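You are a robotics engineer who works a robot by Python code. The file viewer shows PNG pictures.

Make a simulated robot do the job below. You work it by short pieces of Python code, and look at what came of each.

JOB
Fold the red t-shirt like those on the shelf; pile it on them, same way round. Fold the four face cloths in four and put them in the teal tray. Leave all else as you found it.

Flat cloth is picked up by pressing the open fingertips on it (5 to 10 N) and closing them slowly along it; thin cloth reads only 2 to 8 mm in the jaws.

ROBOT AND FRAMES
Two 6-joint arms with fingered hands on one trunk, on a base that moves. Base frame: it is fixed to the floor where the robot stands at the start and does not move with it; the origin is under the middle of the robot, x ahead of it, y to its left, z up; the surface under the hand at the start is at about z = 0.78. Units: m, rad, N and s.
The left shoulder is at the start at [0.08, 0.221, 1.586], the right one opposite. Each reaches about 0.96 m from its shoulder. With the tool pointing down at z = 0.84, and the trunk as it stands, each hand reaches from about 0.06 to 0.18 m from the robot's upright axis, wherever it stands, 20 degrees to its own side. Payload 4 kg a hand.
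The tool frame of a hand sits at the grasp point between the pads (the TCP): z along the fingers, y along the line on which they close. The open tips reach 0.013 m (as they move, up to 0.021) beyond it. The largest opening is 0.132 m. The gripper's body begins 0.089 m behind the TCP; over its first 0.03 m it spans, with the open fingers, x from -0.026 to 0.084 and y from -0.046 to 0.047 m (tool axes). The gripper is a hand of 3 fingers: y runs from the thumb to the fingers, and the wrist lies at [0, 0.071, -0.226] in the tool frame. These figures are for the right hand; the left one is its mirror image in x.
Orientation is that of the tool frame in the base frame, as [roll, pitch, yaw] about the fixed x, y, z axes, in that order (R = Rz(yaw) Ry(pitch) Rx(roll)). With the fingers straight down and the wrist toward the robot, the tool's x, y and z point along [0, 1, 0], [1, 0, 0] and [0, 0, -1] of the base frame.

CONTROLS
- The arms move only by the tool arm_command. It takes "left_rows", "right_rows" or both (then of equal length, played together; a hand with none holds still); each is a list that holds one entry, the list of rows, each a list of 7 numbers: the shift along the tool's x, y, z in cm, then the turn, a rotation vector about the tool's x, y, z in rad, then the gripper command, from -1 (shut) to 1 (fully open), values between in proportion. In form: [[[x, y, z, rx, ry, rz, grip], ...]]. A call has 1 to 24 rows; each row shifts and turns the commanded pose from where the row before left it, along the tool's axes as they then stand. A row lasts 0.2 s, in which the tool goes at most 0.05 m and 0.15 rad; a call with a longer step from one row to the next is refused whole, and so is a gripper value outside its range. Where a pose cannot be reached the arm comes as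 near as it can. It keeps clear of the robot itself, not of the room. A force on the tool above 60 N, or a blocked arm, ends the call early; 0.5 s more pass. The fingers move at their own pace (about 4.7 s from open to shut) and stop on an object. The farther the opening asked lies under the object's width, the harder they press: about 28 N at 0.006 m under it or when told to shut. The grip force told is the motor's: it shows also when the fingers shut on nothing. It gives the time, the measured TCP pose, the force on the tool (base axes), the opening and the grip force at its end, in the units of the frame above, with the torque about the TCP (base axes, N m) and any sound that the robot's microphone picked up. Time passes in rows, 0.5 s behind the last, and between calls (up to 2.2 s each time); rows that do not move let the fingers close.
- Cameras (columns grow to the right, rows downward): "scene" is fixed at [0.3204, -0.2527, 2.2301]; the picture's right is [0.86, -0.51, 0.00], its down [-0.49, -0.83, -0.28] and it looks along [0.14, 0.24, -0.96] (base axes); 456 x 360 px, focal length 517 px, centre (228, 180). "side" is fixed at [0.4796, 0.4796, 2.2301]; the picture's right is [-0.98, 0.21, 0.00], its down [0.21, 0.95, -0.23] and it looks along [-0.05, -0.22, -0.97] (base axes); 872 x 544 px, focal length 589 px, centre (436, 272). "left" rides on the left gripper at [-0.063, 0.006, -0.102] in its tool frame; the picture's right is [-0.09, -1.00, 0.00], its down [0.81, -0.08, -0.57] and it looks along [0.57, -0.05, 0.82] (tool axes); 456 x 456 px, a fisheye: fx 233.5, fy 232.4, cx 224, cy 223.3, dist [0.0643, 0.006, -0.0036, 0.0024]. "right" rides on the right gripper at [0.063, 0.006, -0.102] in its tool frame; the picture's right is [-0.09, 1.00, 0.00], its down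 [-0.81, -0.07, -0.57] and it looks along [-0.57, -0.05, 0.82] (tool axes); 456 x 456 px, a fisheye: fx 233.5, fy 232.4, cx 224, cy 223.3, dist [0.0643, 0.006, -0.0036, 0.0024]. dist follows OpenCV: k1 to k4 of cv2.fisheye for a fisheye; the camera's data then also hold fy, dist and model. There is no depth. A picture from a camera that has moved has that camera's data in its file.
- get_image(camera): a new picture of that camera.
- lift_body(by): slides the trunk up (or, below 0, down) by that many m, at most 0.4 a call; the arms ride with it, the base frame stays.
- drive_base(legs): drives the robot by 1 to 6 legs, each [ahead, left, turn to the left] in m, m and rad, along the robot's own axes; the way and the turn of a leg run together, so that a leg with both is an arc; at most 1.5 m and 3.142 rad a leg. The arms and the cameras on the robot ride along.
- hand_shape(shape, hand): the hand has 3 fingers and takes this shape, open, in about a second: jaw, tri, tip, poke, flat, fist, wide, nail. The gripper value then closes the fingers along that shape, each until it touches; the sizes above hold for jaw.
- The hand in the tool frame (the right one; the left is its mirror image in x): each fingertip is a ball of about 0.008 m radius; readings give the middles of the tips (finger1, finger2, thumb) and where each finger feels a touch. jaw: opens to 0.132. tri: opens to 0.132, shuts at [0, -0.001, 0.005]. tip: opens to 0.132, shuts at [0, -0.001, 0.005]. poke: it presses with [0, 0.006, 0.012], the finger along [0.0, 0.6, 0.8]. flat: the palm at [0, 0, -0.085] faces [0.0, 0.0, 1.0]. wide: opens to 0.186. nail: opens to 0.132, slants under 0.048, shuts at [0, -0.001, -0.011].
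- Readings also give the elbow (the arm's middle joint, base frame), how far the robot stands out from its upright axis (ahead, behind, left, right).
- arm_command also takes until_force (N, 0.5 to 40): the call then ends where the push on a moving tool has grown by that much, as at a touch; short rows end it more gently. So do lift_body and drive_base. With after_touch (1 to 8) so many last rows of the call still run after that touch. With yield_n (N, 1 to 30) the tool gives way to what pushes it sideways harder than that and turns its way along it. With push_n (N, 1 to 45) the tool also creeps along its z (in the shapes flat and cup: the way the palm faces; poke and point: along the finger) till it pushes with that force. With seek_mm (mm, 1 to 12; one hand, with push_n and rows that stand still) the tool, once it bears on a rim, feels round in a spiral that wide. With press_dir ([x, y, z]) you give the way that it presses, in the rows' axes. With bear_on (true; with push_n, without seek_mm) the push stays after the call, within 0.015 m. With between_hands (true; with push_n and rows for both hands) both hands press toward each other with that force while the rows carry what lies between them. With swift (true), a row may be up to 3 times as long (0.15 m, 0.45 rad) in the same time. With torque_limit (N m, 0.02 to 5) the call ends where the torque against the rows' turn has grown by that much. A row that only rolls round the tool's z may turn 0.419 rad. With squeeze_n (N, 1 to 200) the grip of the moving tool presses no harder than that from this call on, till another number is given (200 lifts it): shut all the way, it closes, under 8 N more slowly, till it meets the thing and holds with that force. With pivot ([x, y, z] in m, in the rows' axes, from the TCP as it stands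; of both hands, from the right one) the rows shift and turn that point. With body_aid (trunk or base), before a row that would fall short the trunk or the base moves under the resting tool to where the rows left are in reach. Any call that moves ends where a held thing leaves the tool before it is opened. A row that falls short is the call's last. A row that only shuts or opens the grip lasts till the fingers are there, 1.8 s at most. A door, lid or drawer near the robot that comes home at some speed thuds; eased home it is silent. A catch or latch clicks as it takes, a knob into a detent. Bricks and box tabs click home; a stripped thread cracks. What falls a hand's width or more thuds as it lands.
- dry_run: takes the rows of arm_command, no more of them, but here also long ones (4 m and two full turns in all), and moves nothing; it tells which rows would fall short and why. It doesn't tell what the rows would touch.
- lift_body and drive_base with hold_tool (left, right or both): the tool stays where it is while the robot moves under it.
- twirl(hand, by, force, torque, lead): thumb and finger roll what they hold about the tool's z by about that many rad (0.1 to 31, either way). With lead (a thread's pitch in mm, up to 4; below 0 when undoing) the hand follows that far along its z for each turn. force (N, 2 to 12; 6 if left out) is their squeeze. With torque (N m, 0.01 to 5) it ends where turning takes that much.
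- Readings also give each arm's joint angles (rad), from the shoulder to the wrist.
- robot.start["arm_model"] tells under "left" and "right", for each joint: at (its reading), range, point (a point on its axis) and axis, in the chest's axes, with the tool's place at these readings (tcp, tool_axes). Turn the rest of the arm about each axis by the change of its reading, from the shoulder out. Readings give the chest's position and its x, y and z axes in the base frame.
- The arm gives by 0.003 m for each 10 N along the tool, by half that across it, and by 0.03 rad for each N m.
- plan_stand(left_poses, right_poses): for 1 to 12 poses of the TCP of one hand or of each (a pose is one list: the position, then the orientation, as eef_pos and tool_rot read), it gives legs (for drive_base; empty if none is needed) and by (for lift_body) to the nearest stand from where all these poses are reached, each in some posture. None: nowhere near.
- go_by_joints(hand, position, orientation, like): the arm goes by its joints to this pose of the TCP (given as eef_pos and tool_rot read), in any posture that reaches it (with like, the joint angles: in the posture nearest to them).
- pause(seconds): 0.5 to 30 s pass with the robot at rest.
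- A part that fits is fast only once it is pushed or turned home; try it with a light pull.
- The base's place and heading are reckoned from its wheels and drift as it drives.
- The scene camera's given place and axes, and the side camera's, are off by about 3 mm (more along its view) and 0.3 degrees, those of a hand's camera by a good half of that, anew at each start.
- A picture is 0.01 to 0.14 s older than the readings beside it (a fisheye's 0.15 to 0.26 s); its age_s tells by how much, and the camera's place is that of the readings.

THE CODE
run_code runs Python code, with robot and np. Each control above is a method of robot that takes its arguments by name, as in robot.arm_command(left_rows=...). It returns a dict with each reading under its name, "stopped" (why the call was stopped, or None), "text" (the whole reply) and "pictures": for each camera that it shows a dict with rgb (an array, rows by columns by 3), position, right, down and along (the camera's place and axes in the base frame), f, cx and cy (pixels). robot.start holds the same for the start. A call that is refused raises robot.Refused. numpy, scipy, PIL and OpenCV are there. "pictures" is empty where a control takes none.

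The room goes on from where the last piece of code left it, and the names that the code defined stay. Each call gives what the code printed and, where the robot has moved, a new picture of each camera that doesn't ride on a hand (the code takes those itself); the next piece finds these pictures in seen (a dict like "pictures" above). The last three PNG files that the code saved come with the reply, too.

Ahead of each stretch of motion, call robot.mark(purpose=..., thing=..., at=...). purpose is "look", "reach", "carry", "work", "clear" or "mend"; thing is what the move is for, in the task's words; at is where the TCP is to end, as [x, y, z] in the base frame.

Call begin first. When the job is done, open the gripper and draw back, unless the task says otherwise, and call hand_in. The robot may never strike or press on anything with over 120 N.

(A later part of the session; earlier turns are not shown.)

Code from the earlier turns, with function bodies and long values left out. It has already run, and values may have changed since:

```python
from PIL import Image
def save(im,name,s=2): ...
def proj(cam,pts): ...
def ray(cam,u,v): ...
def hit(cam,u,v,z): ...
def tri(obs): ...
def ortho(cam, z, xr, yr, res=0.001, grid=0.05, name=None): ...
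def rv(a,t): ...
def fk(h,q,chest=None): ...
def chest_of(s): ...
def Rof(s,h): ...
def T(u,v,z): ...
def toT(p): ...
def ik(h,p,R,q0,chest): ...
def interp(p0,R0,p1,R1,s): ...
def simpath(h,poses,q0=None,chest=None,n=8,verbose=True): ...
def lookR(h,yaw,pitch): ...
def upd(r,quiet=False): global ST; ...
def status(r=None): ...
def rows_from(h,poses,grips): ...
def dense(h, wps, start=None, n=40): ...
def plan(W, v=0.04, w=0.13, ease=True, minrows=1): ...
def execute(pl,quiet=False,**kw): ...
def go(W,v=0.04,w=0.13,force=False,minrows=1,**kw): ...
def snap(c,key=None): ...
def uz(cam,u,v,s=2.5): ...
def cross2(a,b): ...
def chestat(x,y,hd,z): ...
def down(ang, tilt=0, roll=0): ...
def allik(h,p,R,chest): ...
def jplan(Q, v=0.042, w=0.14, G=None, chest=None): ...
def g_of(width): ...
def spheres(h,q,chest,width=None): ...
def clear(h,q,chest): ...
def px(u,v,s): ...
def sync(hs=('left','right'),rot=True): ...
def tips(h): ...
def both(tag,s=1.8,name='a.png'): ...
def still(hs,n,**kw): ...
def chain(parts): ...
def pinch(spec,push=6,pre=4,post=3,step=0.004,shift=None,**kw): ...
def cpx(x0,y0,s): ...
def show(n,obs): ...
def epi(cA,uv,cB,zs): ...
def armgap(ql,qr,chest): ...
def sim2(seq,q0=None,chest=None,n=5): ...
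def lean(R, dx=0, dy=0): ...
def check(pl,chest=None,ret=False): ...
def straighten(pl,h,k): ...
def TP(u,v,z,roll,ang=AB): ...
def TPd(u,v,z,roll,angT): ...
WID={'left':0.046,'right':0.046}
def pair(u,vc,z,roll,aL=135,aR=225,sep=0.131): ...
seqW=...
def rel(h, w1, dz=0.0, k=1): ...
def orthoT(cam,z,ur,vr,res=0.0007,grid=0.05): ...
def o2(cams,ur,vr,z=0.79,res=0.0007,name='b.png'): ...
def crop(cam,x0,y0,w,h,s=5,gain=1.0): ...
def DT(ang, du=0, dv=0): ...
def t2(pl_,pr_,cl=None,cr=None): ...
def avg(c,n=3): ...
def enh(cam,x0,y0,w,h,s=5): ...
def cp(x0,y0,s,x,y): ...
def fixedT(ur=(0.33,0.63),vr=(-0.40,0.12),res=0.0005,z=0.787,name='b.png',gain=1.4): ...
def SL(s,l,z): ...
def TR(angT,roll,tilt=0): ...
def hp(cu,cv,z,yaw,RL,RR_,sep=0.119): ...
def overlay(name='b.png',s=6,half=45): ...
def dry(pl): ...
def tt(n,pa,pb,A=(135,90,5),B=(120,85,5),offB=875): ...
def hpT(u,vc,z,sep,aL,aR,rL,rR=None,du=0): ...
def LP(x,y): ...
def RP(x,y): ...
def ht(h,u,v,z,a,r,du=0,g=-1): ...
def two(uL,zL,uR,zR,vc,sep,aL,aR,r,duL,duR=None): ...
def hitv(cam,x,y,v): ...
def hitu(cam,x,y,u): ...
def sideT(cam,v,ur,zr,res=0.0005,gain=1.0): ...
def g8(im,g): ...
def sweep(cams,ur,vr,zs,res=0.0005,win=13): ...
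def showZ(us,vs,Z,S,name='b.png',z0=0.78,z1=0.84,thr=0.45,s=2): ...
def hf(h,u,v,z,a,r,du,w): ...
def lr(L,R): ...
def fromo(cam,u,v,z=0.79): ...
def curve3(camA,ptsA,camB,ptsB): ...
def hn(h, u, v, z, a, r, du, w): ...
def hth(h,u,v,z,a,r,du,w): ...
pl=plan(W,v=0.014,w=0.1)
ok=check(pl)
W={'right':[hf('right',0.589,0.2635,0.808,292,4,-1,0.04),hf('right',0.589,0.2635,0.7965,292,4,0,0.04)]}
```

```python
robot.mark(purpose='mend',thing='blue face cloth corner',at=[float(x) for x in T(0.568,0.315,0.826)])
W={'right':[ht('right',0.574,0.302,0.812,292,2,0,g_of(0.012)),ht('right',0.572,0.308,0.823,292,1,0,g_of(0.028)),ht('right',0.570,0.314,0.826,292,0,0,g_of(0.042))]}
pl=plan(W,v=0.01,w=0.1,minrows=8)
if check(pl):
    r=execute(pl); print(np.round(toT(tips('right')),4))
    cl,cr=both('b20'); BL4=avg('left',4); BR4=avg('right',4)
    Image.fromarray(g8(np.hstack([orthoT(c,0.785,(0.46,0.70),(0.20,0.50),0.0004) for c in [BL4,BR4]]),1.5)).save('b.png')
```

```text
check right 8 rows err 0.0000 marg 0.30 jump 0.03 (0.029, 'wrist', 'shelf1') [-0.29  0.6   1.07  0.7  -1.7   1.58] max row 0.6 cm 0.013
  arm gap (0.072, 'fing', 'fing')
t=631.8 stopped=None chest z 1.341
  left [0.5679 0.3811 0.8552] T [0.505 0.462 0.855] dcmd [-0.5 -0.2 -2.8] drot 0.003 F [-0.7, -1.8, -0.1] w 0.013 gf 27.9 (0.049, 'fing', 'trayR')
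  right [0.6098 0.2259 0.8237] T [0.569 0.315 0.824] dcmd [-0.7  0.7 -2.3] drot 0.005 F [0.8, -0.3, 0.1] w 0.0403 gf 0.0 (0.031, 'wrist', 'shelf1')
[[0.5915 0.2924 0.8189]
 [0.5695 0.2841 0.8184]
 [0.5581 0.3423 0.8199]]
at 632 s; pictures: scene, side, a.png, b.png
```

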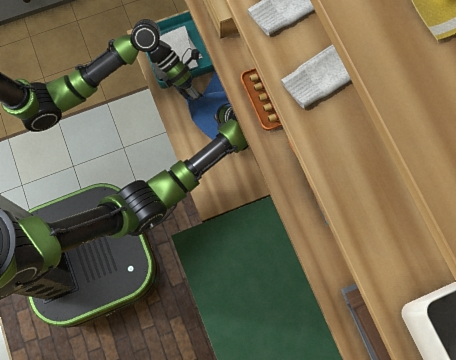

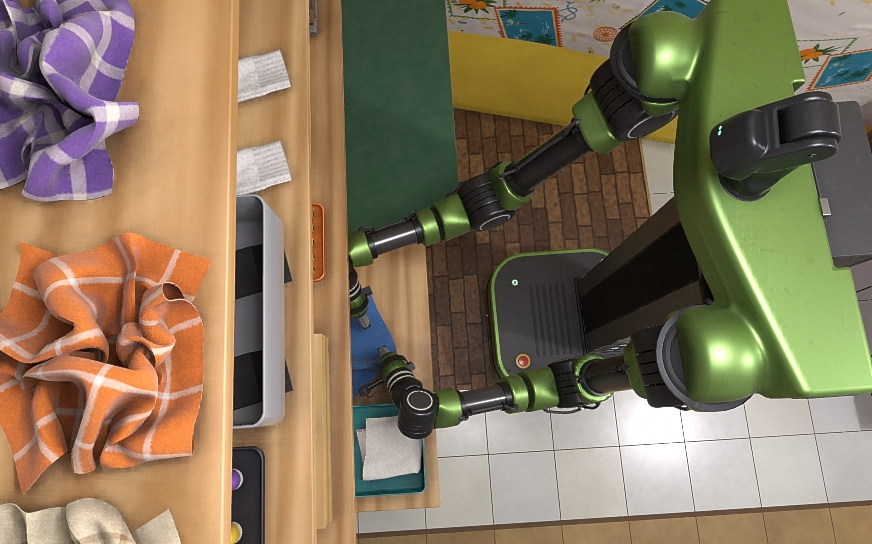

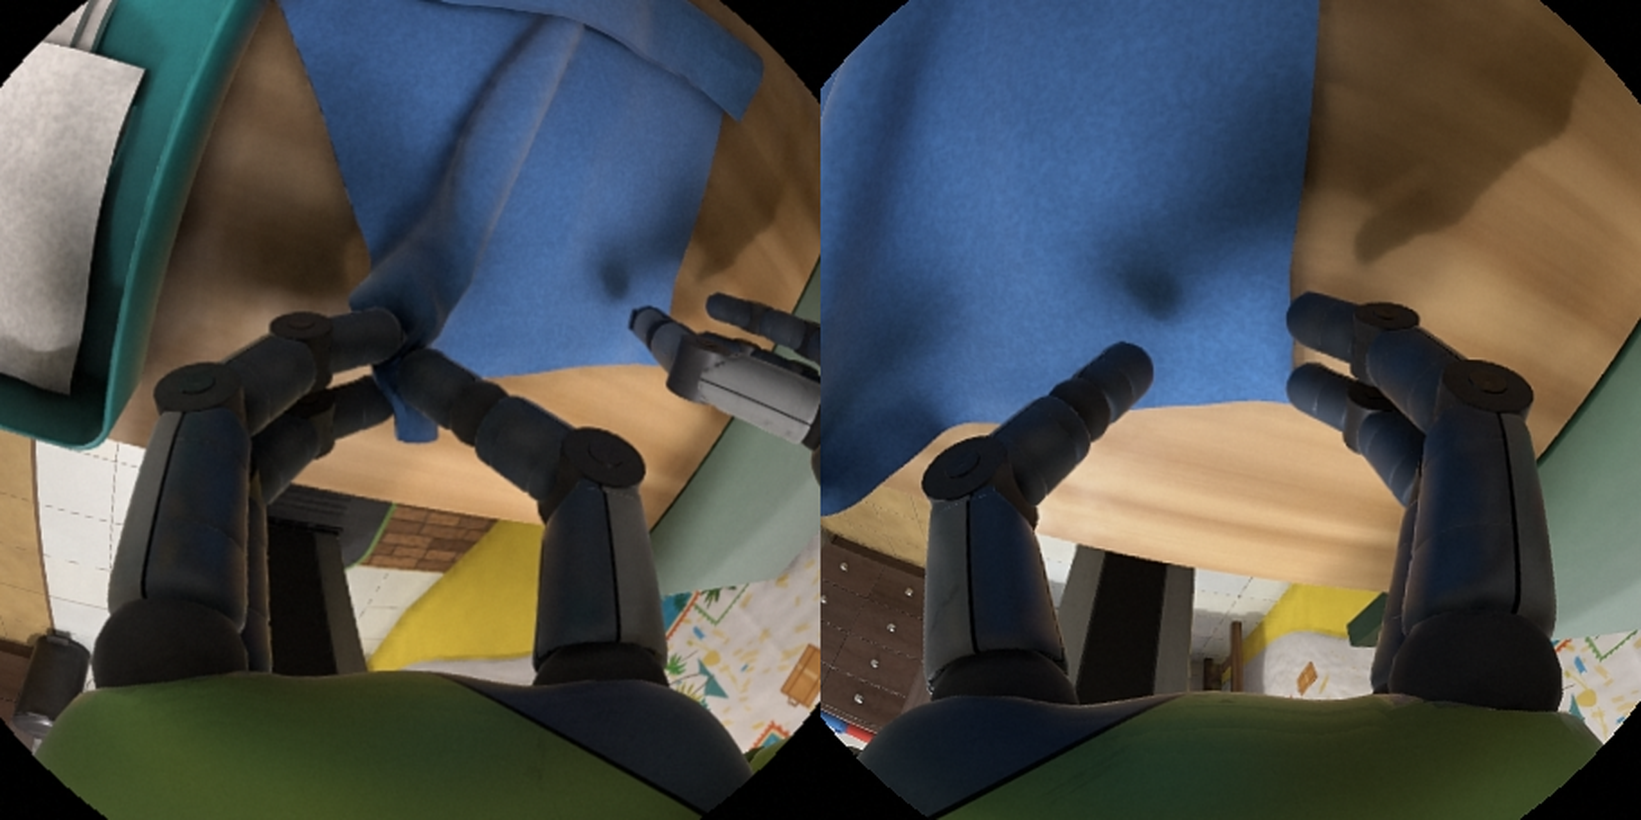

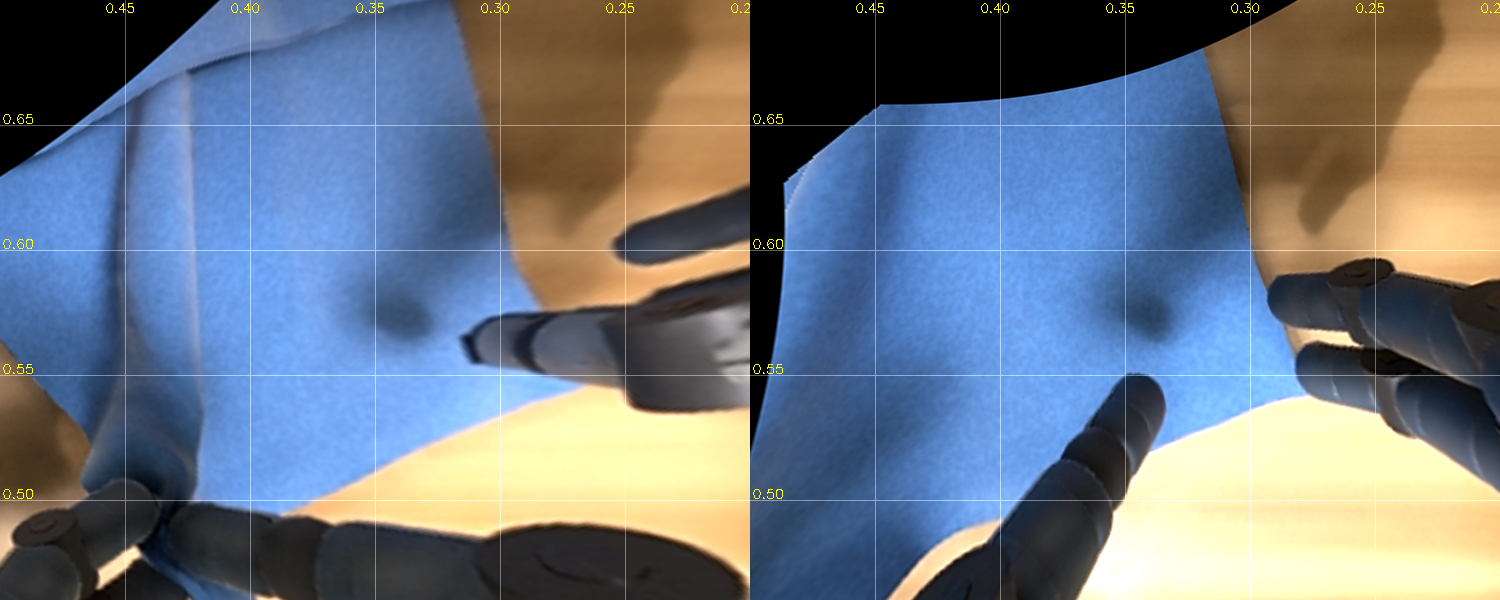

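```python
W={'right':[hf('right',0.573,0.276,0.810,292,1.2,0,0.041),hf('right',0.573,0.276,0.800,292,1.2,0,0.041)]}
r=go(W,v=0.012,w=0.1); print(np.round(toT(tips('right')),4))
r=pinch({'right':-1},push=8,pre=6)
cl,cr=both('b21')
```

```text
check right 4 rows err 0.0000 marg 0.30 jump 0.02 (0.033, 'wrist', 'shelf1') [-0.26  0.57  1.07  0.72 -1.69  1.53] max row 0.9 cm 0.011
  arm gap (0.075, 'fing', 'fing')
t=633.0 stopped=None chest z 1.341
  left [0.568  0.3811 0.8551] T [0.505 0.462 0.855] dcmd [-0.4 -0.2 -2.9] drot 0.003 F [-0.5, -2.0, -0.3] w 0.013 gf 27.7 (0.049, 'fing', 'trayR')
  right [0.6008 0.2157 0.8027] T [0.562 0.303 0.803] dcmd [-0.4  0.9 -2.6] drot 0.006 F [-0.2, 0.2, 1.1] w 0.0407 gf 0.0 (0.052, 'wrist', 'shelf1')
[[0.5841 0.2811 0.7973]
 [0.5616 0.2716 0.7964]
 [0.5507 0.331  0.7995]]
t=636.9 stopped=None chest z 1.341
  left [0.5677 0.3809 0.8551] T [0.504 0.462 0.855] dcmd [-0.7 -0.4 -2.9] drot 0.003 F [-0.6, -2.2, -0.8] w 0.013 gf 27.6 (0.049, 'fing', 'trayR')
  right [0.5974 0.2326 0.7919] T [0.556 0.319 0.792] dcmd [0. 0. 0.] drot 0.009 F [1.0, -2.4, 6.8] w 0.0151 gf 27.7 (0.064, 'wrist', 'shelf1')
right [[0.0111, 0.0121, 0.0035], [-0.0122, 0.0104, 0.0038], [-0.0003, -0.007, -0.0004]]
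at 637 s; pictures: scene, side, a.png
```

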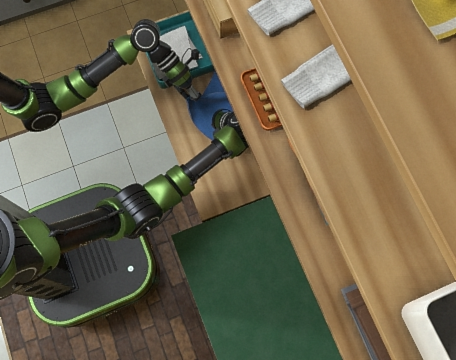

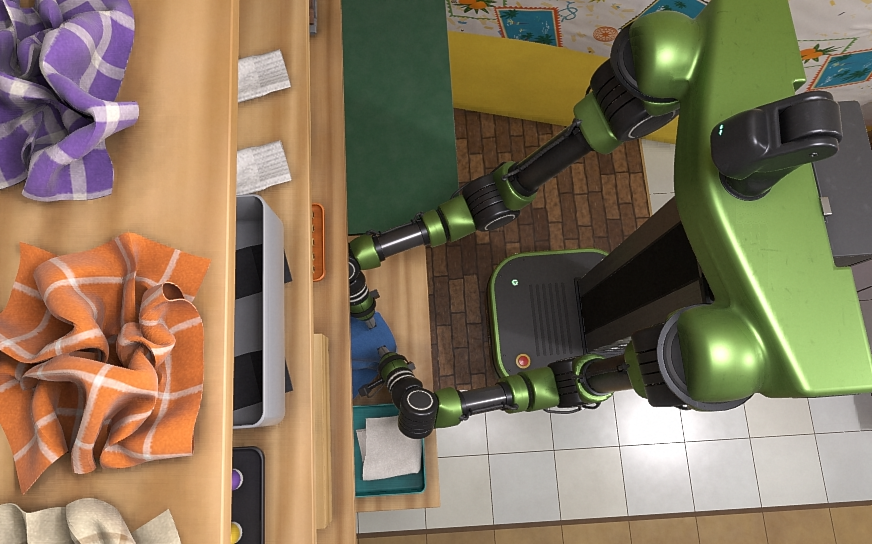

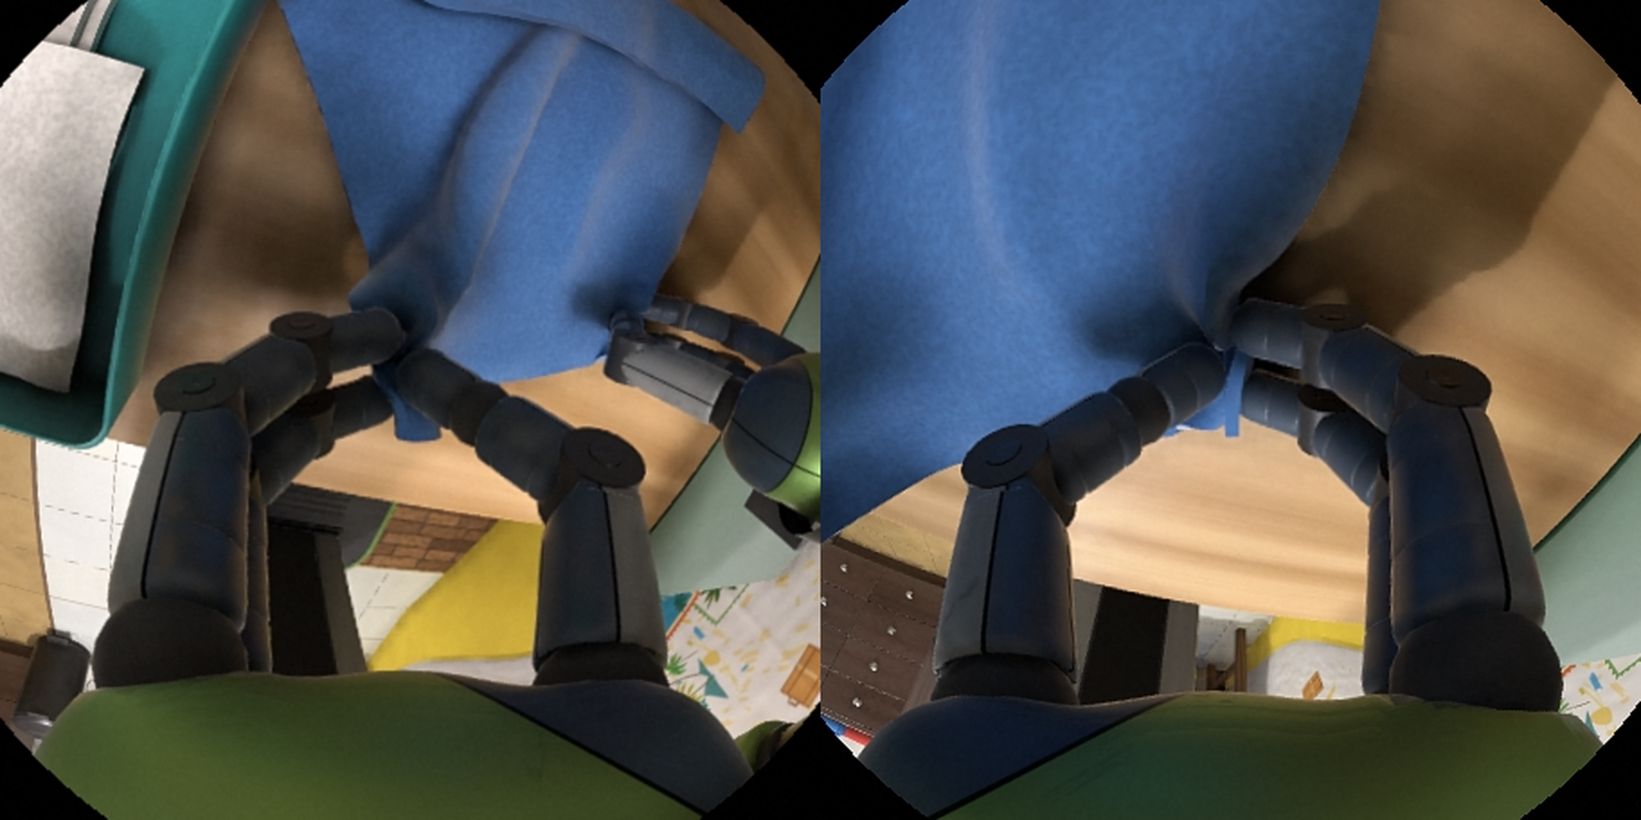

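```python
seq=[lr((0.497,0.455,0.867,110,12,-8),(0.548,0.303,0.825,287,6,-4)),
     lr((0.478,0.433,0.90,106,14,-8),(0.505,0.260,0.89,276,12,-10)),
     lr((0.447,0.410,0.963,102,16,-7),(0.455,0.231,0.963,266,16,-8)),
     lr((0.405,0.403,1.042,102,17,-4),(0.405,0.222,1.042,262,17,-4))]
WID['left']=WID['right']=0.014
robot.mark(purpose='work',thing='blue face cloth',at=[float(x) for x in seq[-1]['left'][0]])
pl=plan(seqW(seq),v=0.02,w=0.1); ok=check(pl)
if ok and dry(pl):
    r=execute(pl)
    cl,cr=both('b22')
    fixedT((0.32,0.62),(0.10,0.50),res=0.0006,name='c.png')
```

```text
check left 17 rows err 0.0000 marg 0.09 jump 0.06 (0.052, 'fing', 'trayR') [ 0.04  0.18  2.33  1.08 -1.91  2.41] max row 1.9 cm 0.018
check right 17 rows err 0.0000 marg 0.11 jump 0.13 (0.014, 'wrist', 'shelf1') [-0.03  0.19  2.33  1.05 -1.9   2.42] max row 2.0 cm 0.065
  arm gap (0.066, 'tip', 'fing')
dry: ['every row is in reach']
t=640.8 stopped=None chest z 1.341
  left [0.4603 0.3382 1.0388] T [0.405 0.403 1.039] dcmd [-0.4  0.3 -3.2] drot 0.004 F [-0.5, -2.1, -0.7] w 0.013 gf 27.4 (0.073, 'cam', 'shelf1')
  right [0.4327 0.159  1.0384] T [0.404 0.222 1.038] dcmd [-0.9  0.1 -3.6] drot 0.008 F [1.4, 0.2, 0.3] w 0.0137 gf 27.8 (0.071, 'cam', 'shelf1')
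at 641 s; pictures: scene, side, a.png, c.png
```

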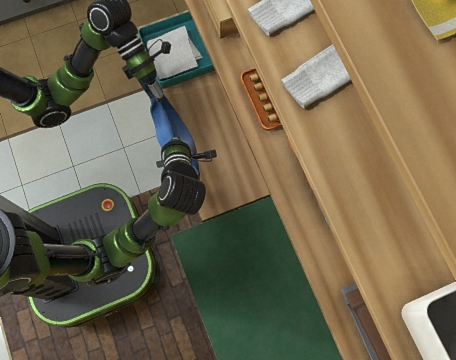

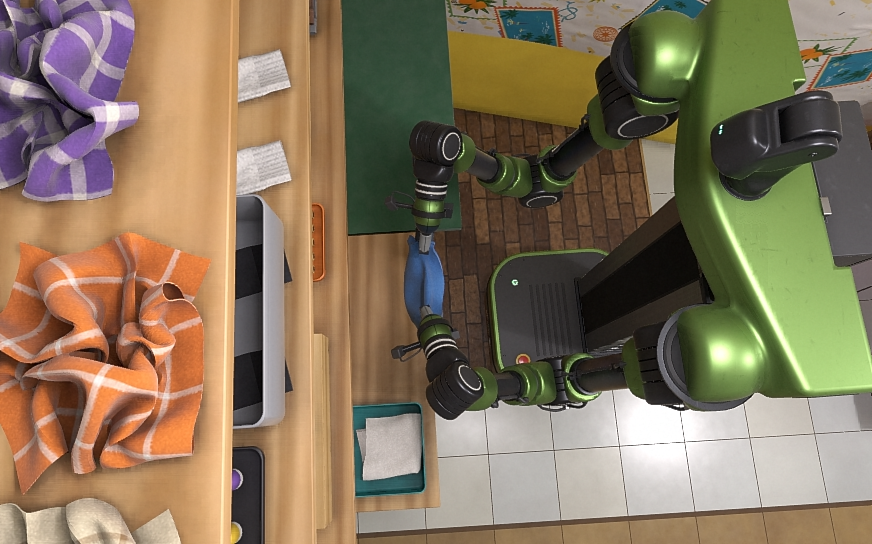

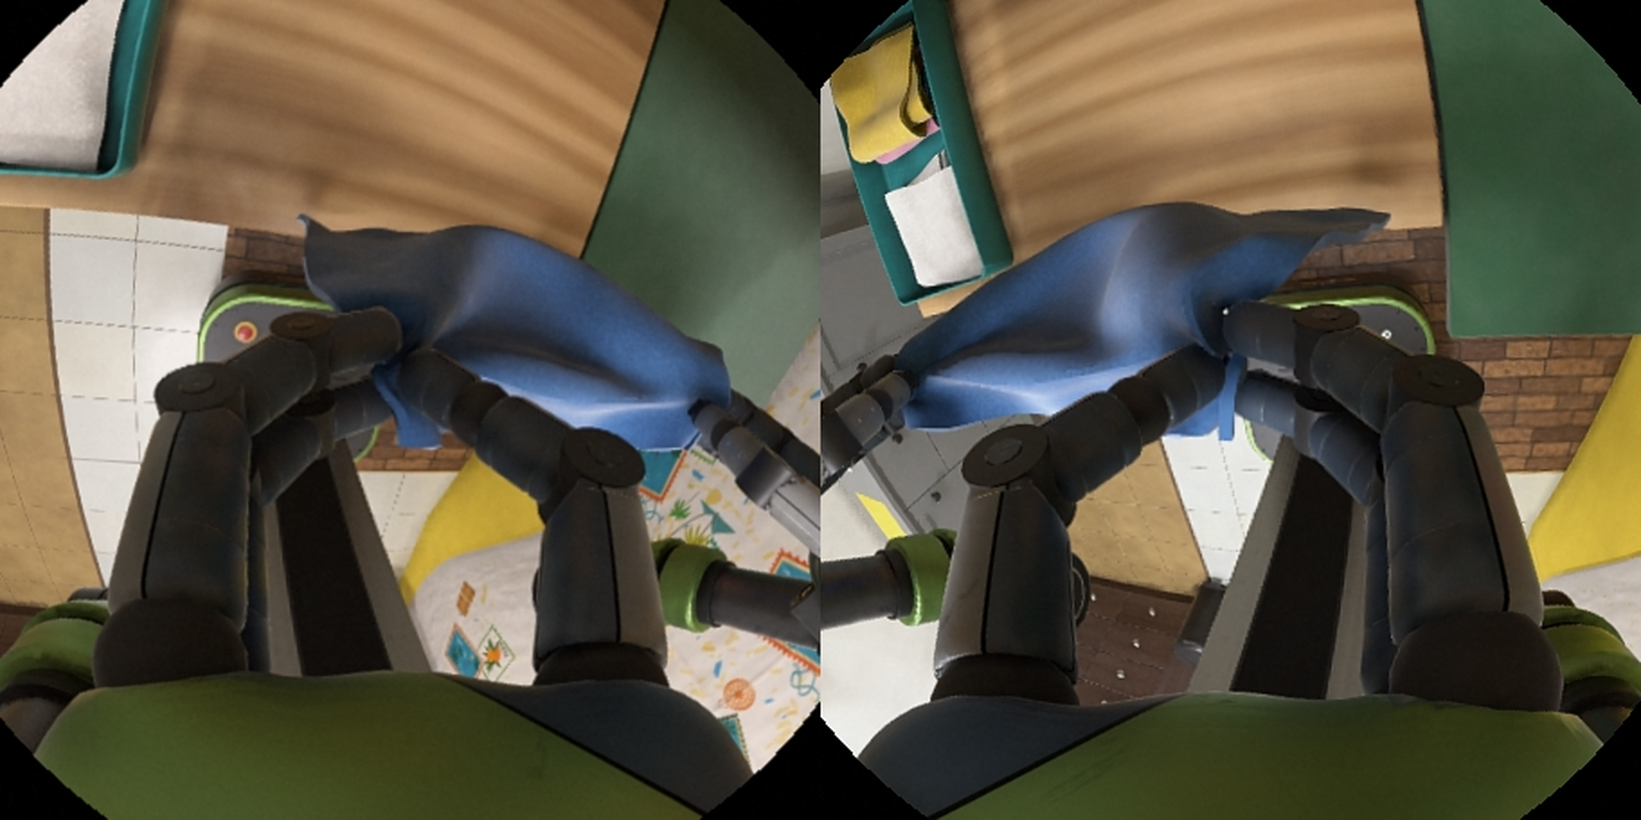

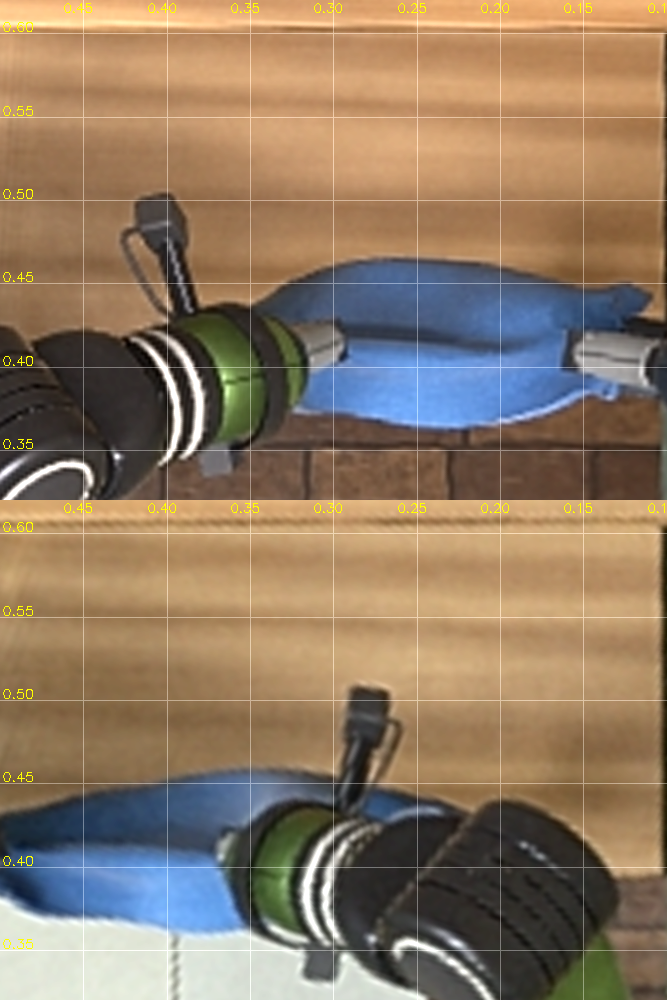

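```python
vc=0.3125; sep=0.181
seq=[two(0.38,1.028,0.38,1.028,vc,sep,106,260,19,2,2),two(0.362,1.0,0.362,1.0,vc,sep,108,257,21,7,7),two(0.372,0.975,0.372,0.975,vc,sep,106,259,20,6,6),
     two(0.44,0.96,0.44,0.96,vc,sep,102,262,18,-3,-3),two(0.51,0.928,0.51,0.928,vc,sep,98,265,17,-14,-14),two(0.575,0.887,0.575,0.887,vc,sep,96,266,16,-24,-24)]
robot.mark(purpose='work',thing='blue face cloth',at=[float(x) for x in seq[-1]['left'][0]])
pl=chain([(seqW(seq[:3]),dict(v=0.014,w=0.1)),(seqW(seq[3:]),dict(v=0.02,w=0.1))]); ok=check(pl)
if ok and dry(pl):
    r=execute(pl)
    cl,cr=both('b23')
    fixedT((0.36,0.62),(0.12,0.50),res=0.0006,name='c.png',gain=1.15)
    o2([cl,cr],(0.38,0.64),(0.13,0.50),z=0.783,res=0.0006)
```

```text
check left 21 rows err 0.0000 marg 0.10 jump 0.08 (0.039, 'wrist', 'shelf1') [ 0.02  0.22  1.69  1.   -1.47  1.54] max row 1.9 cm 0.055
check right 21 rows err 0.0000 marg 0.11 jump 0.07 (0.034, 'wrist', 'shelf1') [-0.03  0.22  1.7   0.97 -1.44  1.57] max row 1.9 cm 0.049
  arm gap (0.093, 'fing', 'fing')
dry: ['every row is in reach']
t=646.5 stopped=None chest z 1.341
  left [0.6289 0.3123 0.8844] T [0.575 0.403 0.884] dcmd [ 0.1 -0.2 -2.6] drot 0.008 F [-1.3, -3.1, -1.3] w 0.0126 gf 28.6 (0.043, 'wrist', 'shelf1')
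  right [0.6007 0.1339 0.8836] T [0.574 0.222 0.884] dcmd [-1.   0.4 -3.4] drot 0.003 F [0.6, 1.4, 0.3] w 0.0112 gf 28.0 (0.042, 'wrist', 'shelf1')
at 646 s; pictures: scene, side, a.png, c.png, b.png
```

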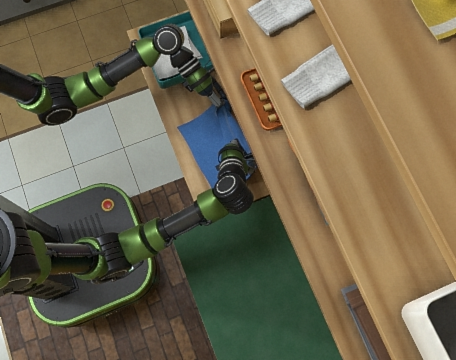

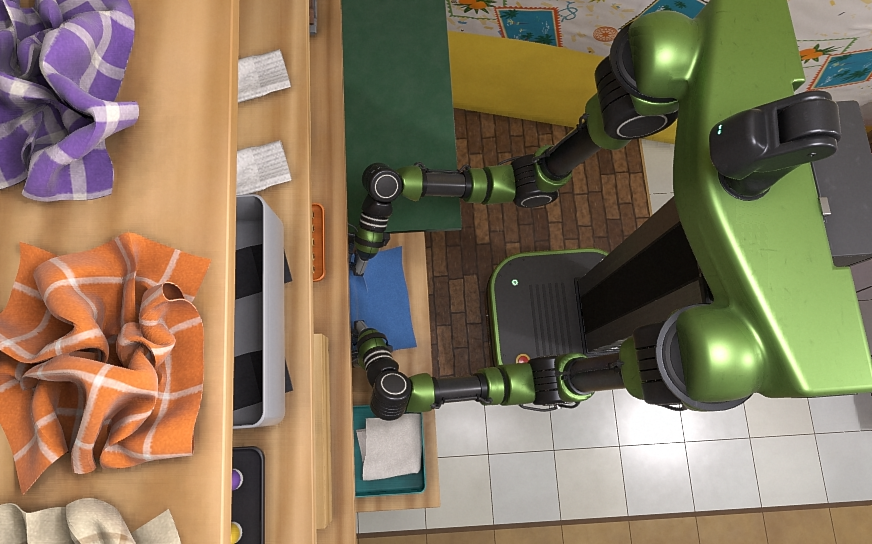

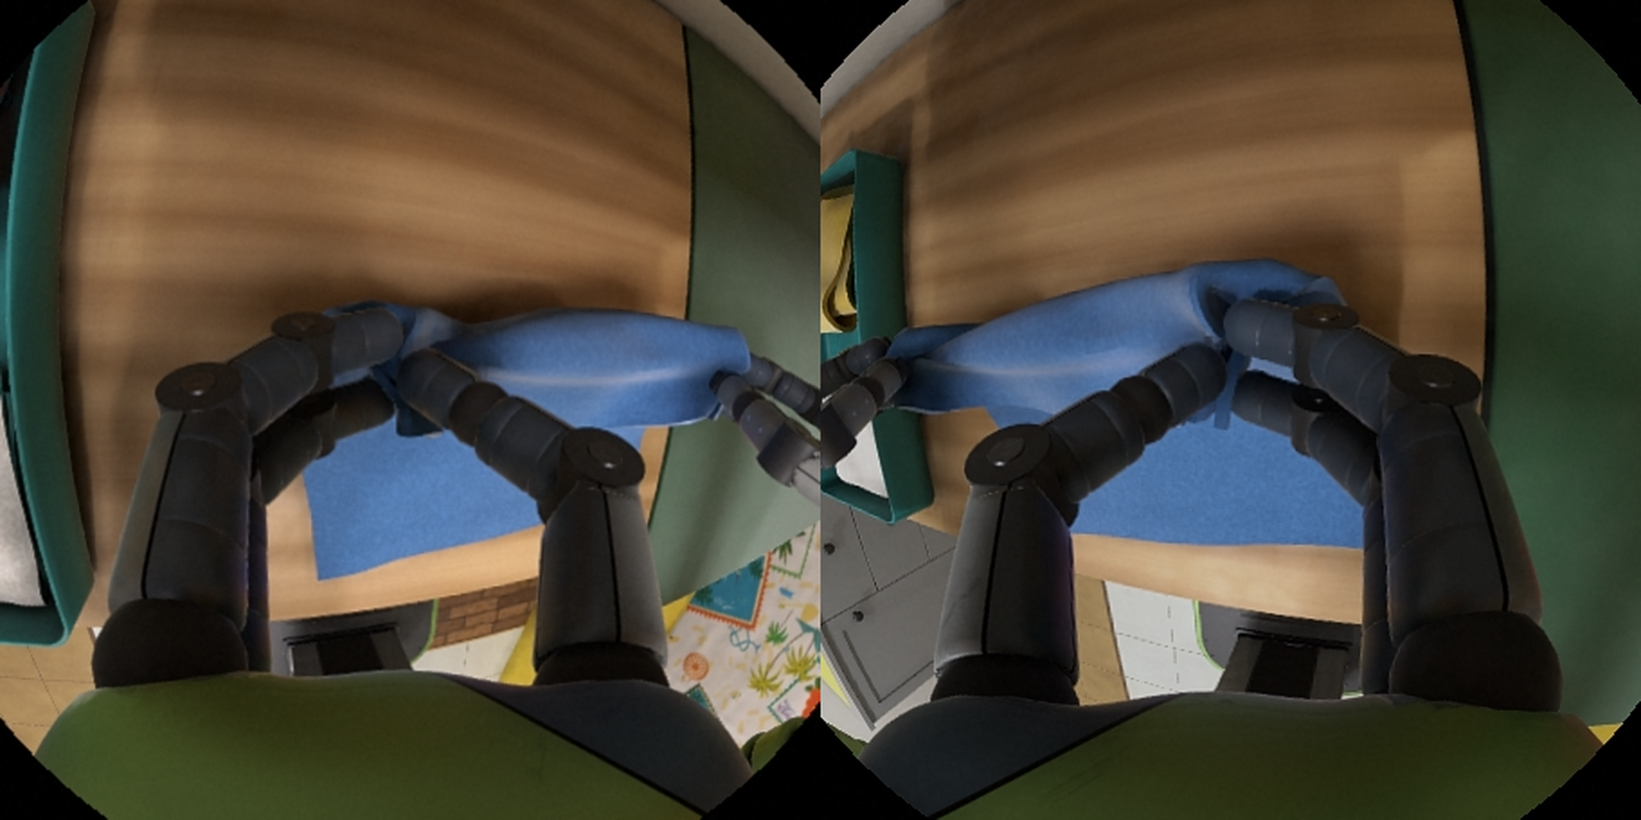

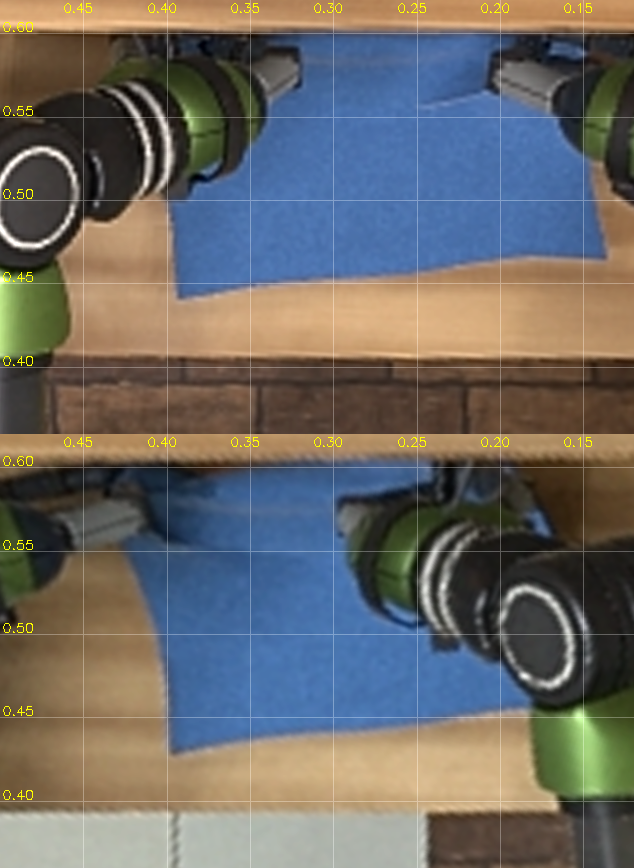

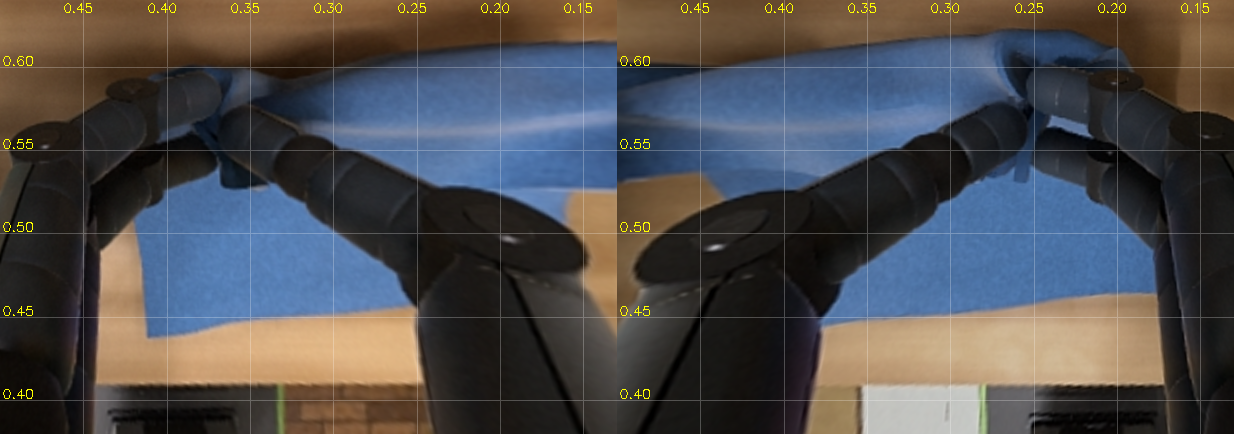

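```python
dz=0.003
seq=[lr((0.553,0.391,0.875+dz,96,14,-18),(0.560,0.211,0.875+dz,269,14,-18)),
     lr((0.513,0.381,0.853+dz,96,11,-10),(0.526,0.202,0.853+dz,272,11,-10)),
     lr((0.483,0.376,0.829+dz,96,8,-3),(0.499,0.197,0.829+dz,274,8,-3)),
     lr((0.470,0.374,0.811+dz,96,6,0),(0.486,0.196,0.811+dz,275,6,0))]
robot.mark(purpose='work',thing='blue face cloth',at=[float(x) for x in seq[-1]['left'][0]])
pl=plan(seqW(seq),v=0.016,w=0.08); ok=check(pl)
if ok and dry(pl):
    r=execute(pl)
    cl,cr=both('b24')
    fixedT((0.38,0.62),(0.10,0.48),res=0.0006,name='c.png',gain=1.25)
    o2([cl,cr],(0.40,0.64),(0.11,0.46),z=0.786,res=0.0005)
```

```text
check left 10 rows err 0.0000 marg 0.40 jump 0.07 (0.042, 'wrist', 'shelf1') [-0.13  0.15  1.69  0.78 -1.61  1.91] max row 1.5 cm 0.064
check right 10 rows err 0.0000 marg 0.25 jump 0.06 (0.03, 'wrist', 'shelf1') [-0.05  0.22  1.6   0.82 -1.76  1.74] max row 1.5 cm 0.069
  arm gap (0.073, 'fing', 'fing')
dry: ['every row is in reach']
t=649.0 stopped=None chest z 1.341
  left [0.5195 0.2992 0.8112] T [0.469 0.374 0.811] dcmd [-1.1 -0.3 -2.8] drot 0.005 F [-0.4, -0.9, 0.2] w 0.0108 gf 27.5 (0.084, 'wrist', 'shelf1')
  right [0.5092 0.1206 0.8109] T [0.485 0.195 0.811] dcmd [-0.6 -0.5 -3.1] drot 0.004 F [-0.1, 0.4, 0.7] w 0.0108 gf 28.2 (0.065, 'wrist', 'shelf1')
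at 649 s; pictures: scene, side, a.png, c.png, b.png
```

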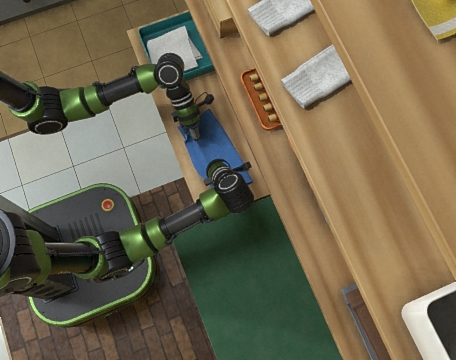

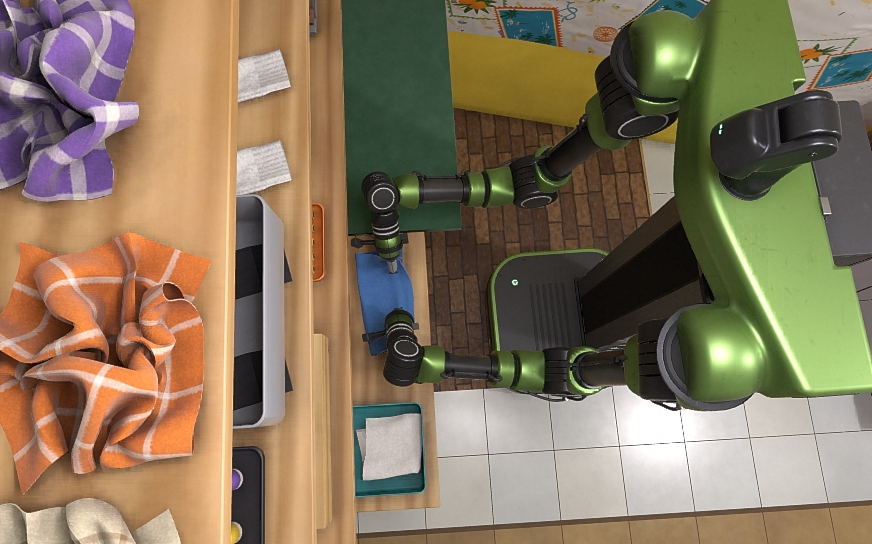

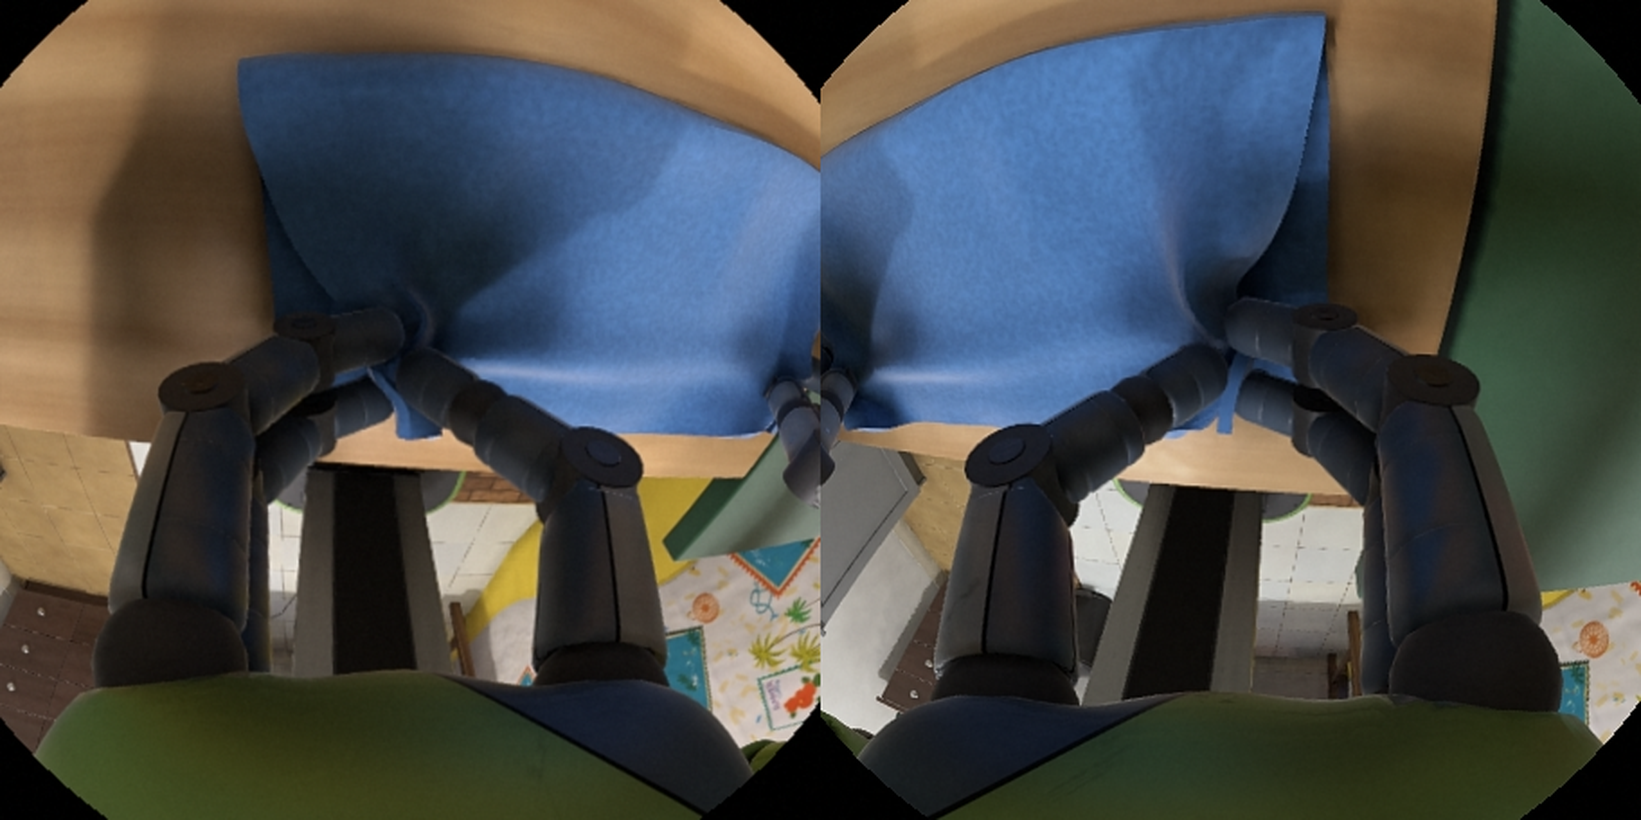

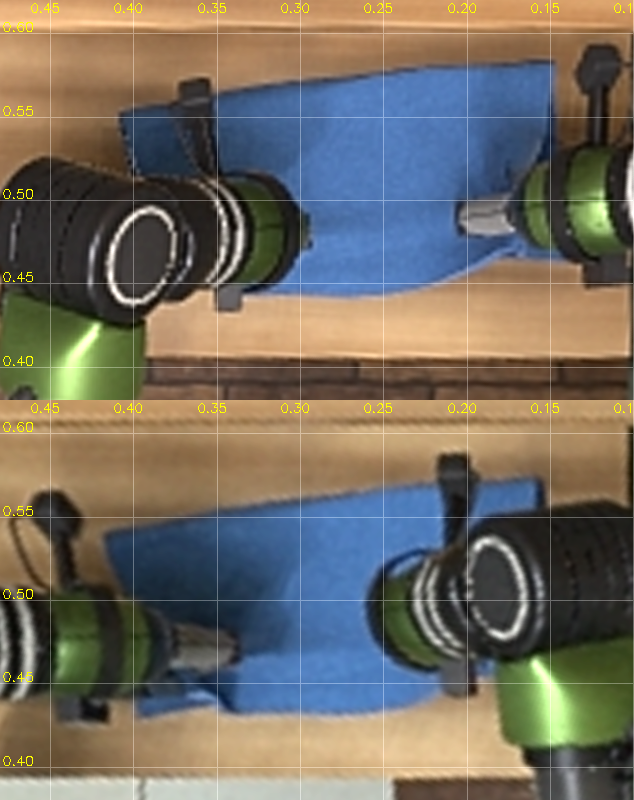

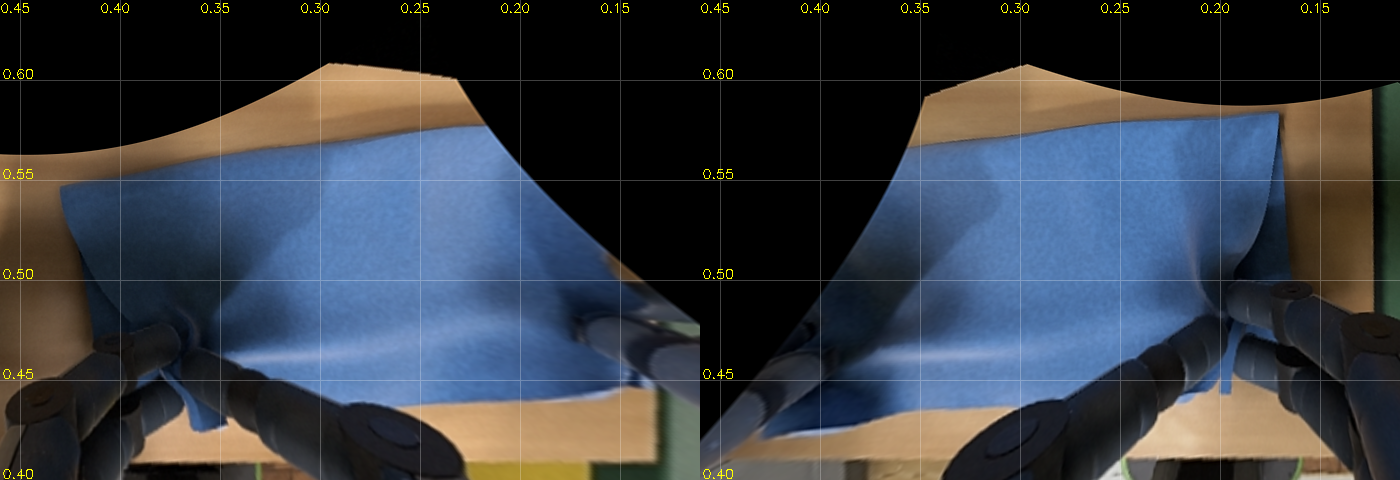

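```python
W1={h:[rel(h,0.04,dz=-0.003,k=0.85)] for h in ['left','right']}
W2={}
for h,s in [('left',1),('right',-1)]:
    p,R,g=W1[h][0]
    W2[h]=[(p+T(0.002,s*0.012,0.010),R,g),(p+T(0.004,s*0.018,0.04),R,g)]
WID['left']=WID['right']=0.04
pl=chain([(W1,dict(v=0.01,w=0.1,minrows=8)),(W2,dict(v=0.012,w=0.1))])
robot.mark(purpose='clear',thing='blue face cloth',at=[float(x) for x in W2['left'][-1][0]])
if check(pl):
    r=execute(pl)
    cl,cr=both('b25')
    fixedT((0.38,0.62),(0.10,0.48),res=0.0006,name='c.png',gain=1.25)
    o2([cl,cr],(0.40,0.64),(0.11,0.46),z=0.786,res=0.0005)
```

```text
check left 13 rows err 0.0000 marg 0.28 jump 0.03 (0.052, 'wrist', 'shelf1') [-0.05  0.18  1.77  0.8  -1.73  1.94] max row 1.2 cm 0.000
check right 13 rows err 0.0000 marg 0.14 jump 0.03 (0.028, 'wrist', 'shelf1') [ 0.02  0.25  1.67  0.85 -1.87  1.76] max row 1.2 cm 0.000
  arm gap (0.063, 'fing', 'fing')
t=652.0 stopped=None chest z 1.341
  left [0.5274 0.3289 0.8461] T [0.472 0.404 0.846] dcmd [-0.4 -0.1 -3.6] drot 0.005 F [-0.6, -1.5, -0.7] w 0.0396 gf 0.1 (0.055, 'wrist', 'shelf1')
  right [0.5098 0.0901 0.8458] T [0.491 0.165 0.846] dcmd [-0.5 -0.3 -3.9] drot 0.005 F [0.3, 0.2, 0.0] w 0.04 gf 0.0 (0.032, 'wrist', 'shelf1')
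at 652 s; pictures: scene, side, a.png, c.png, b.png
```

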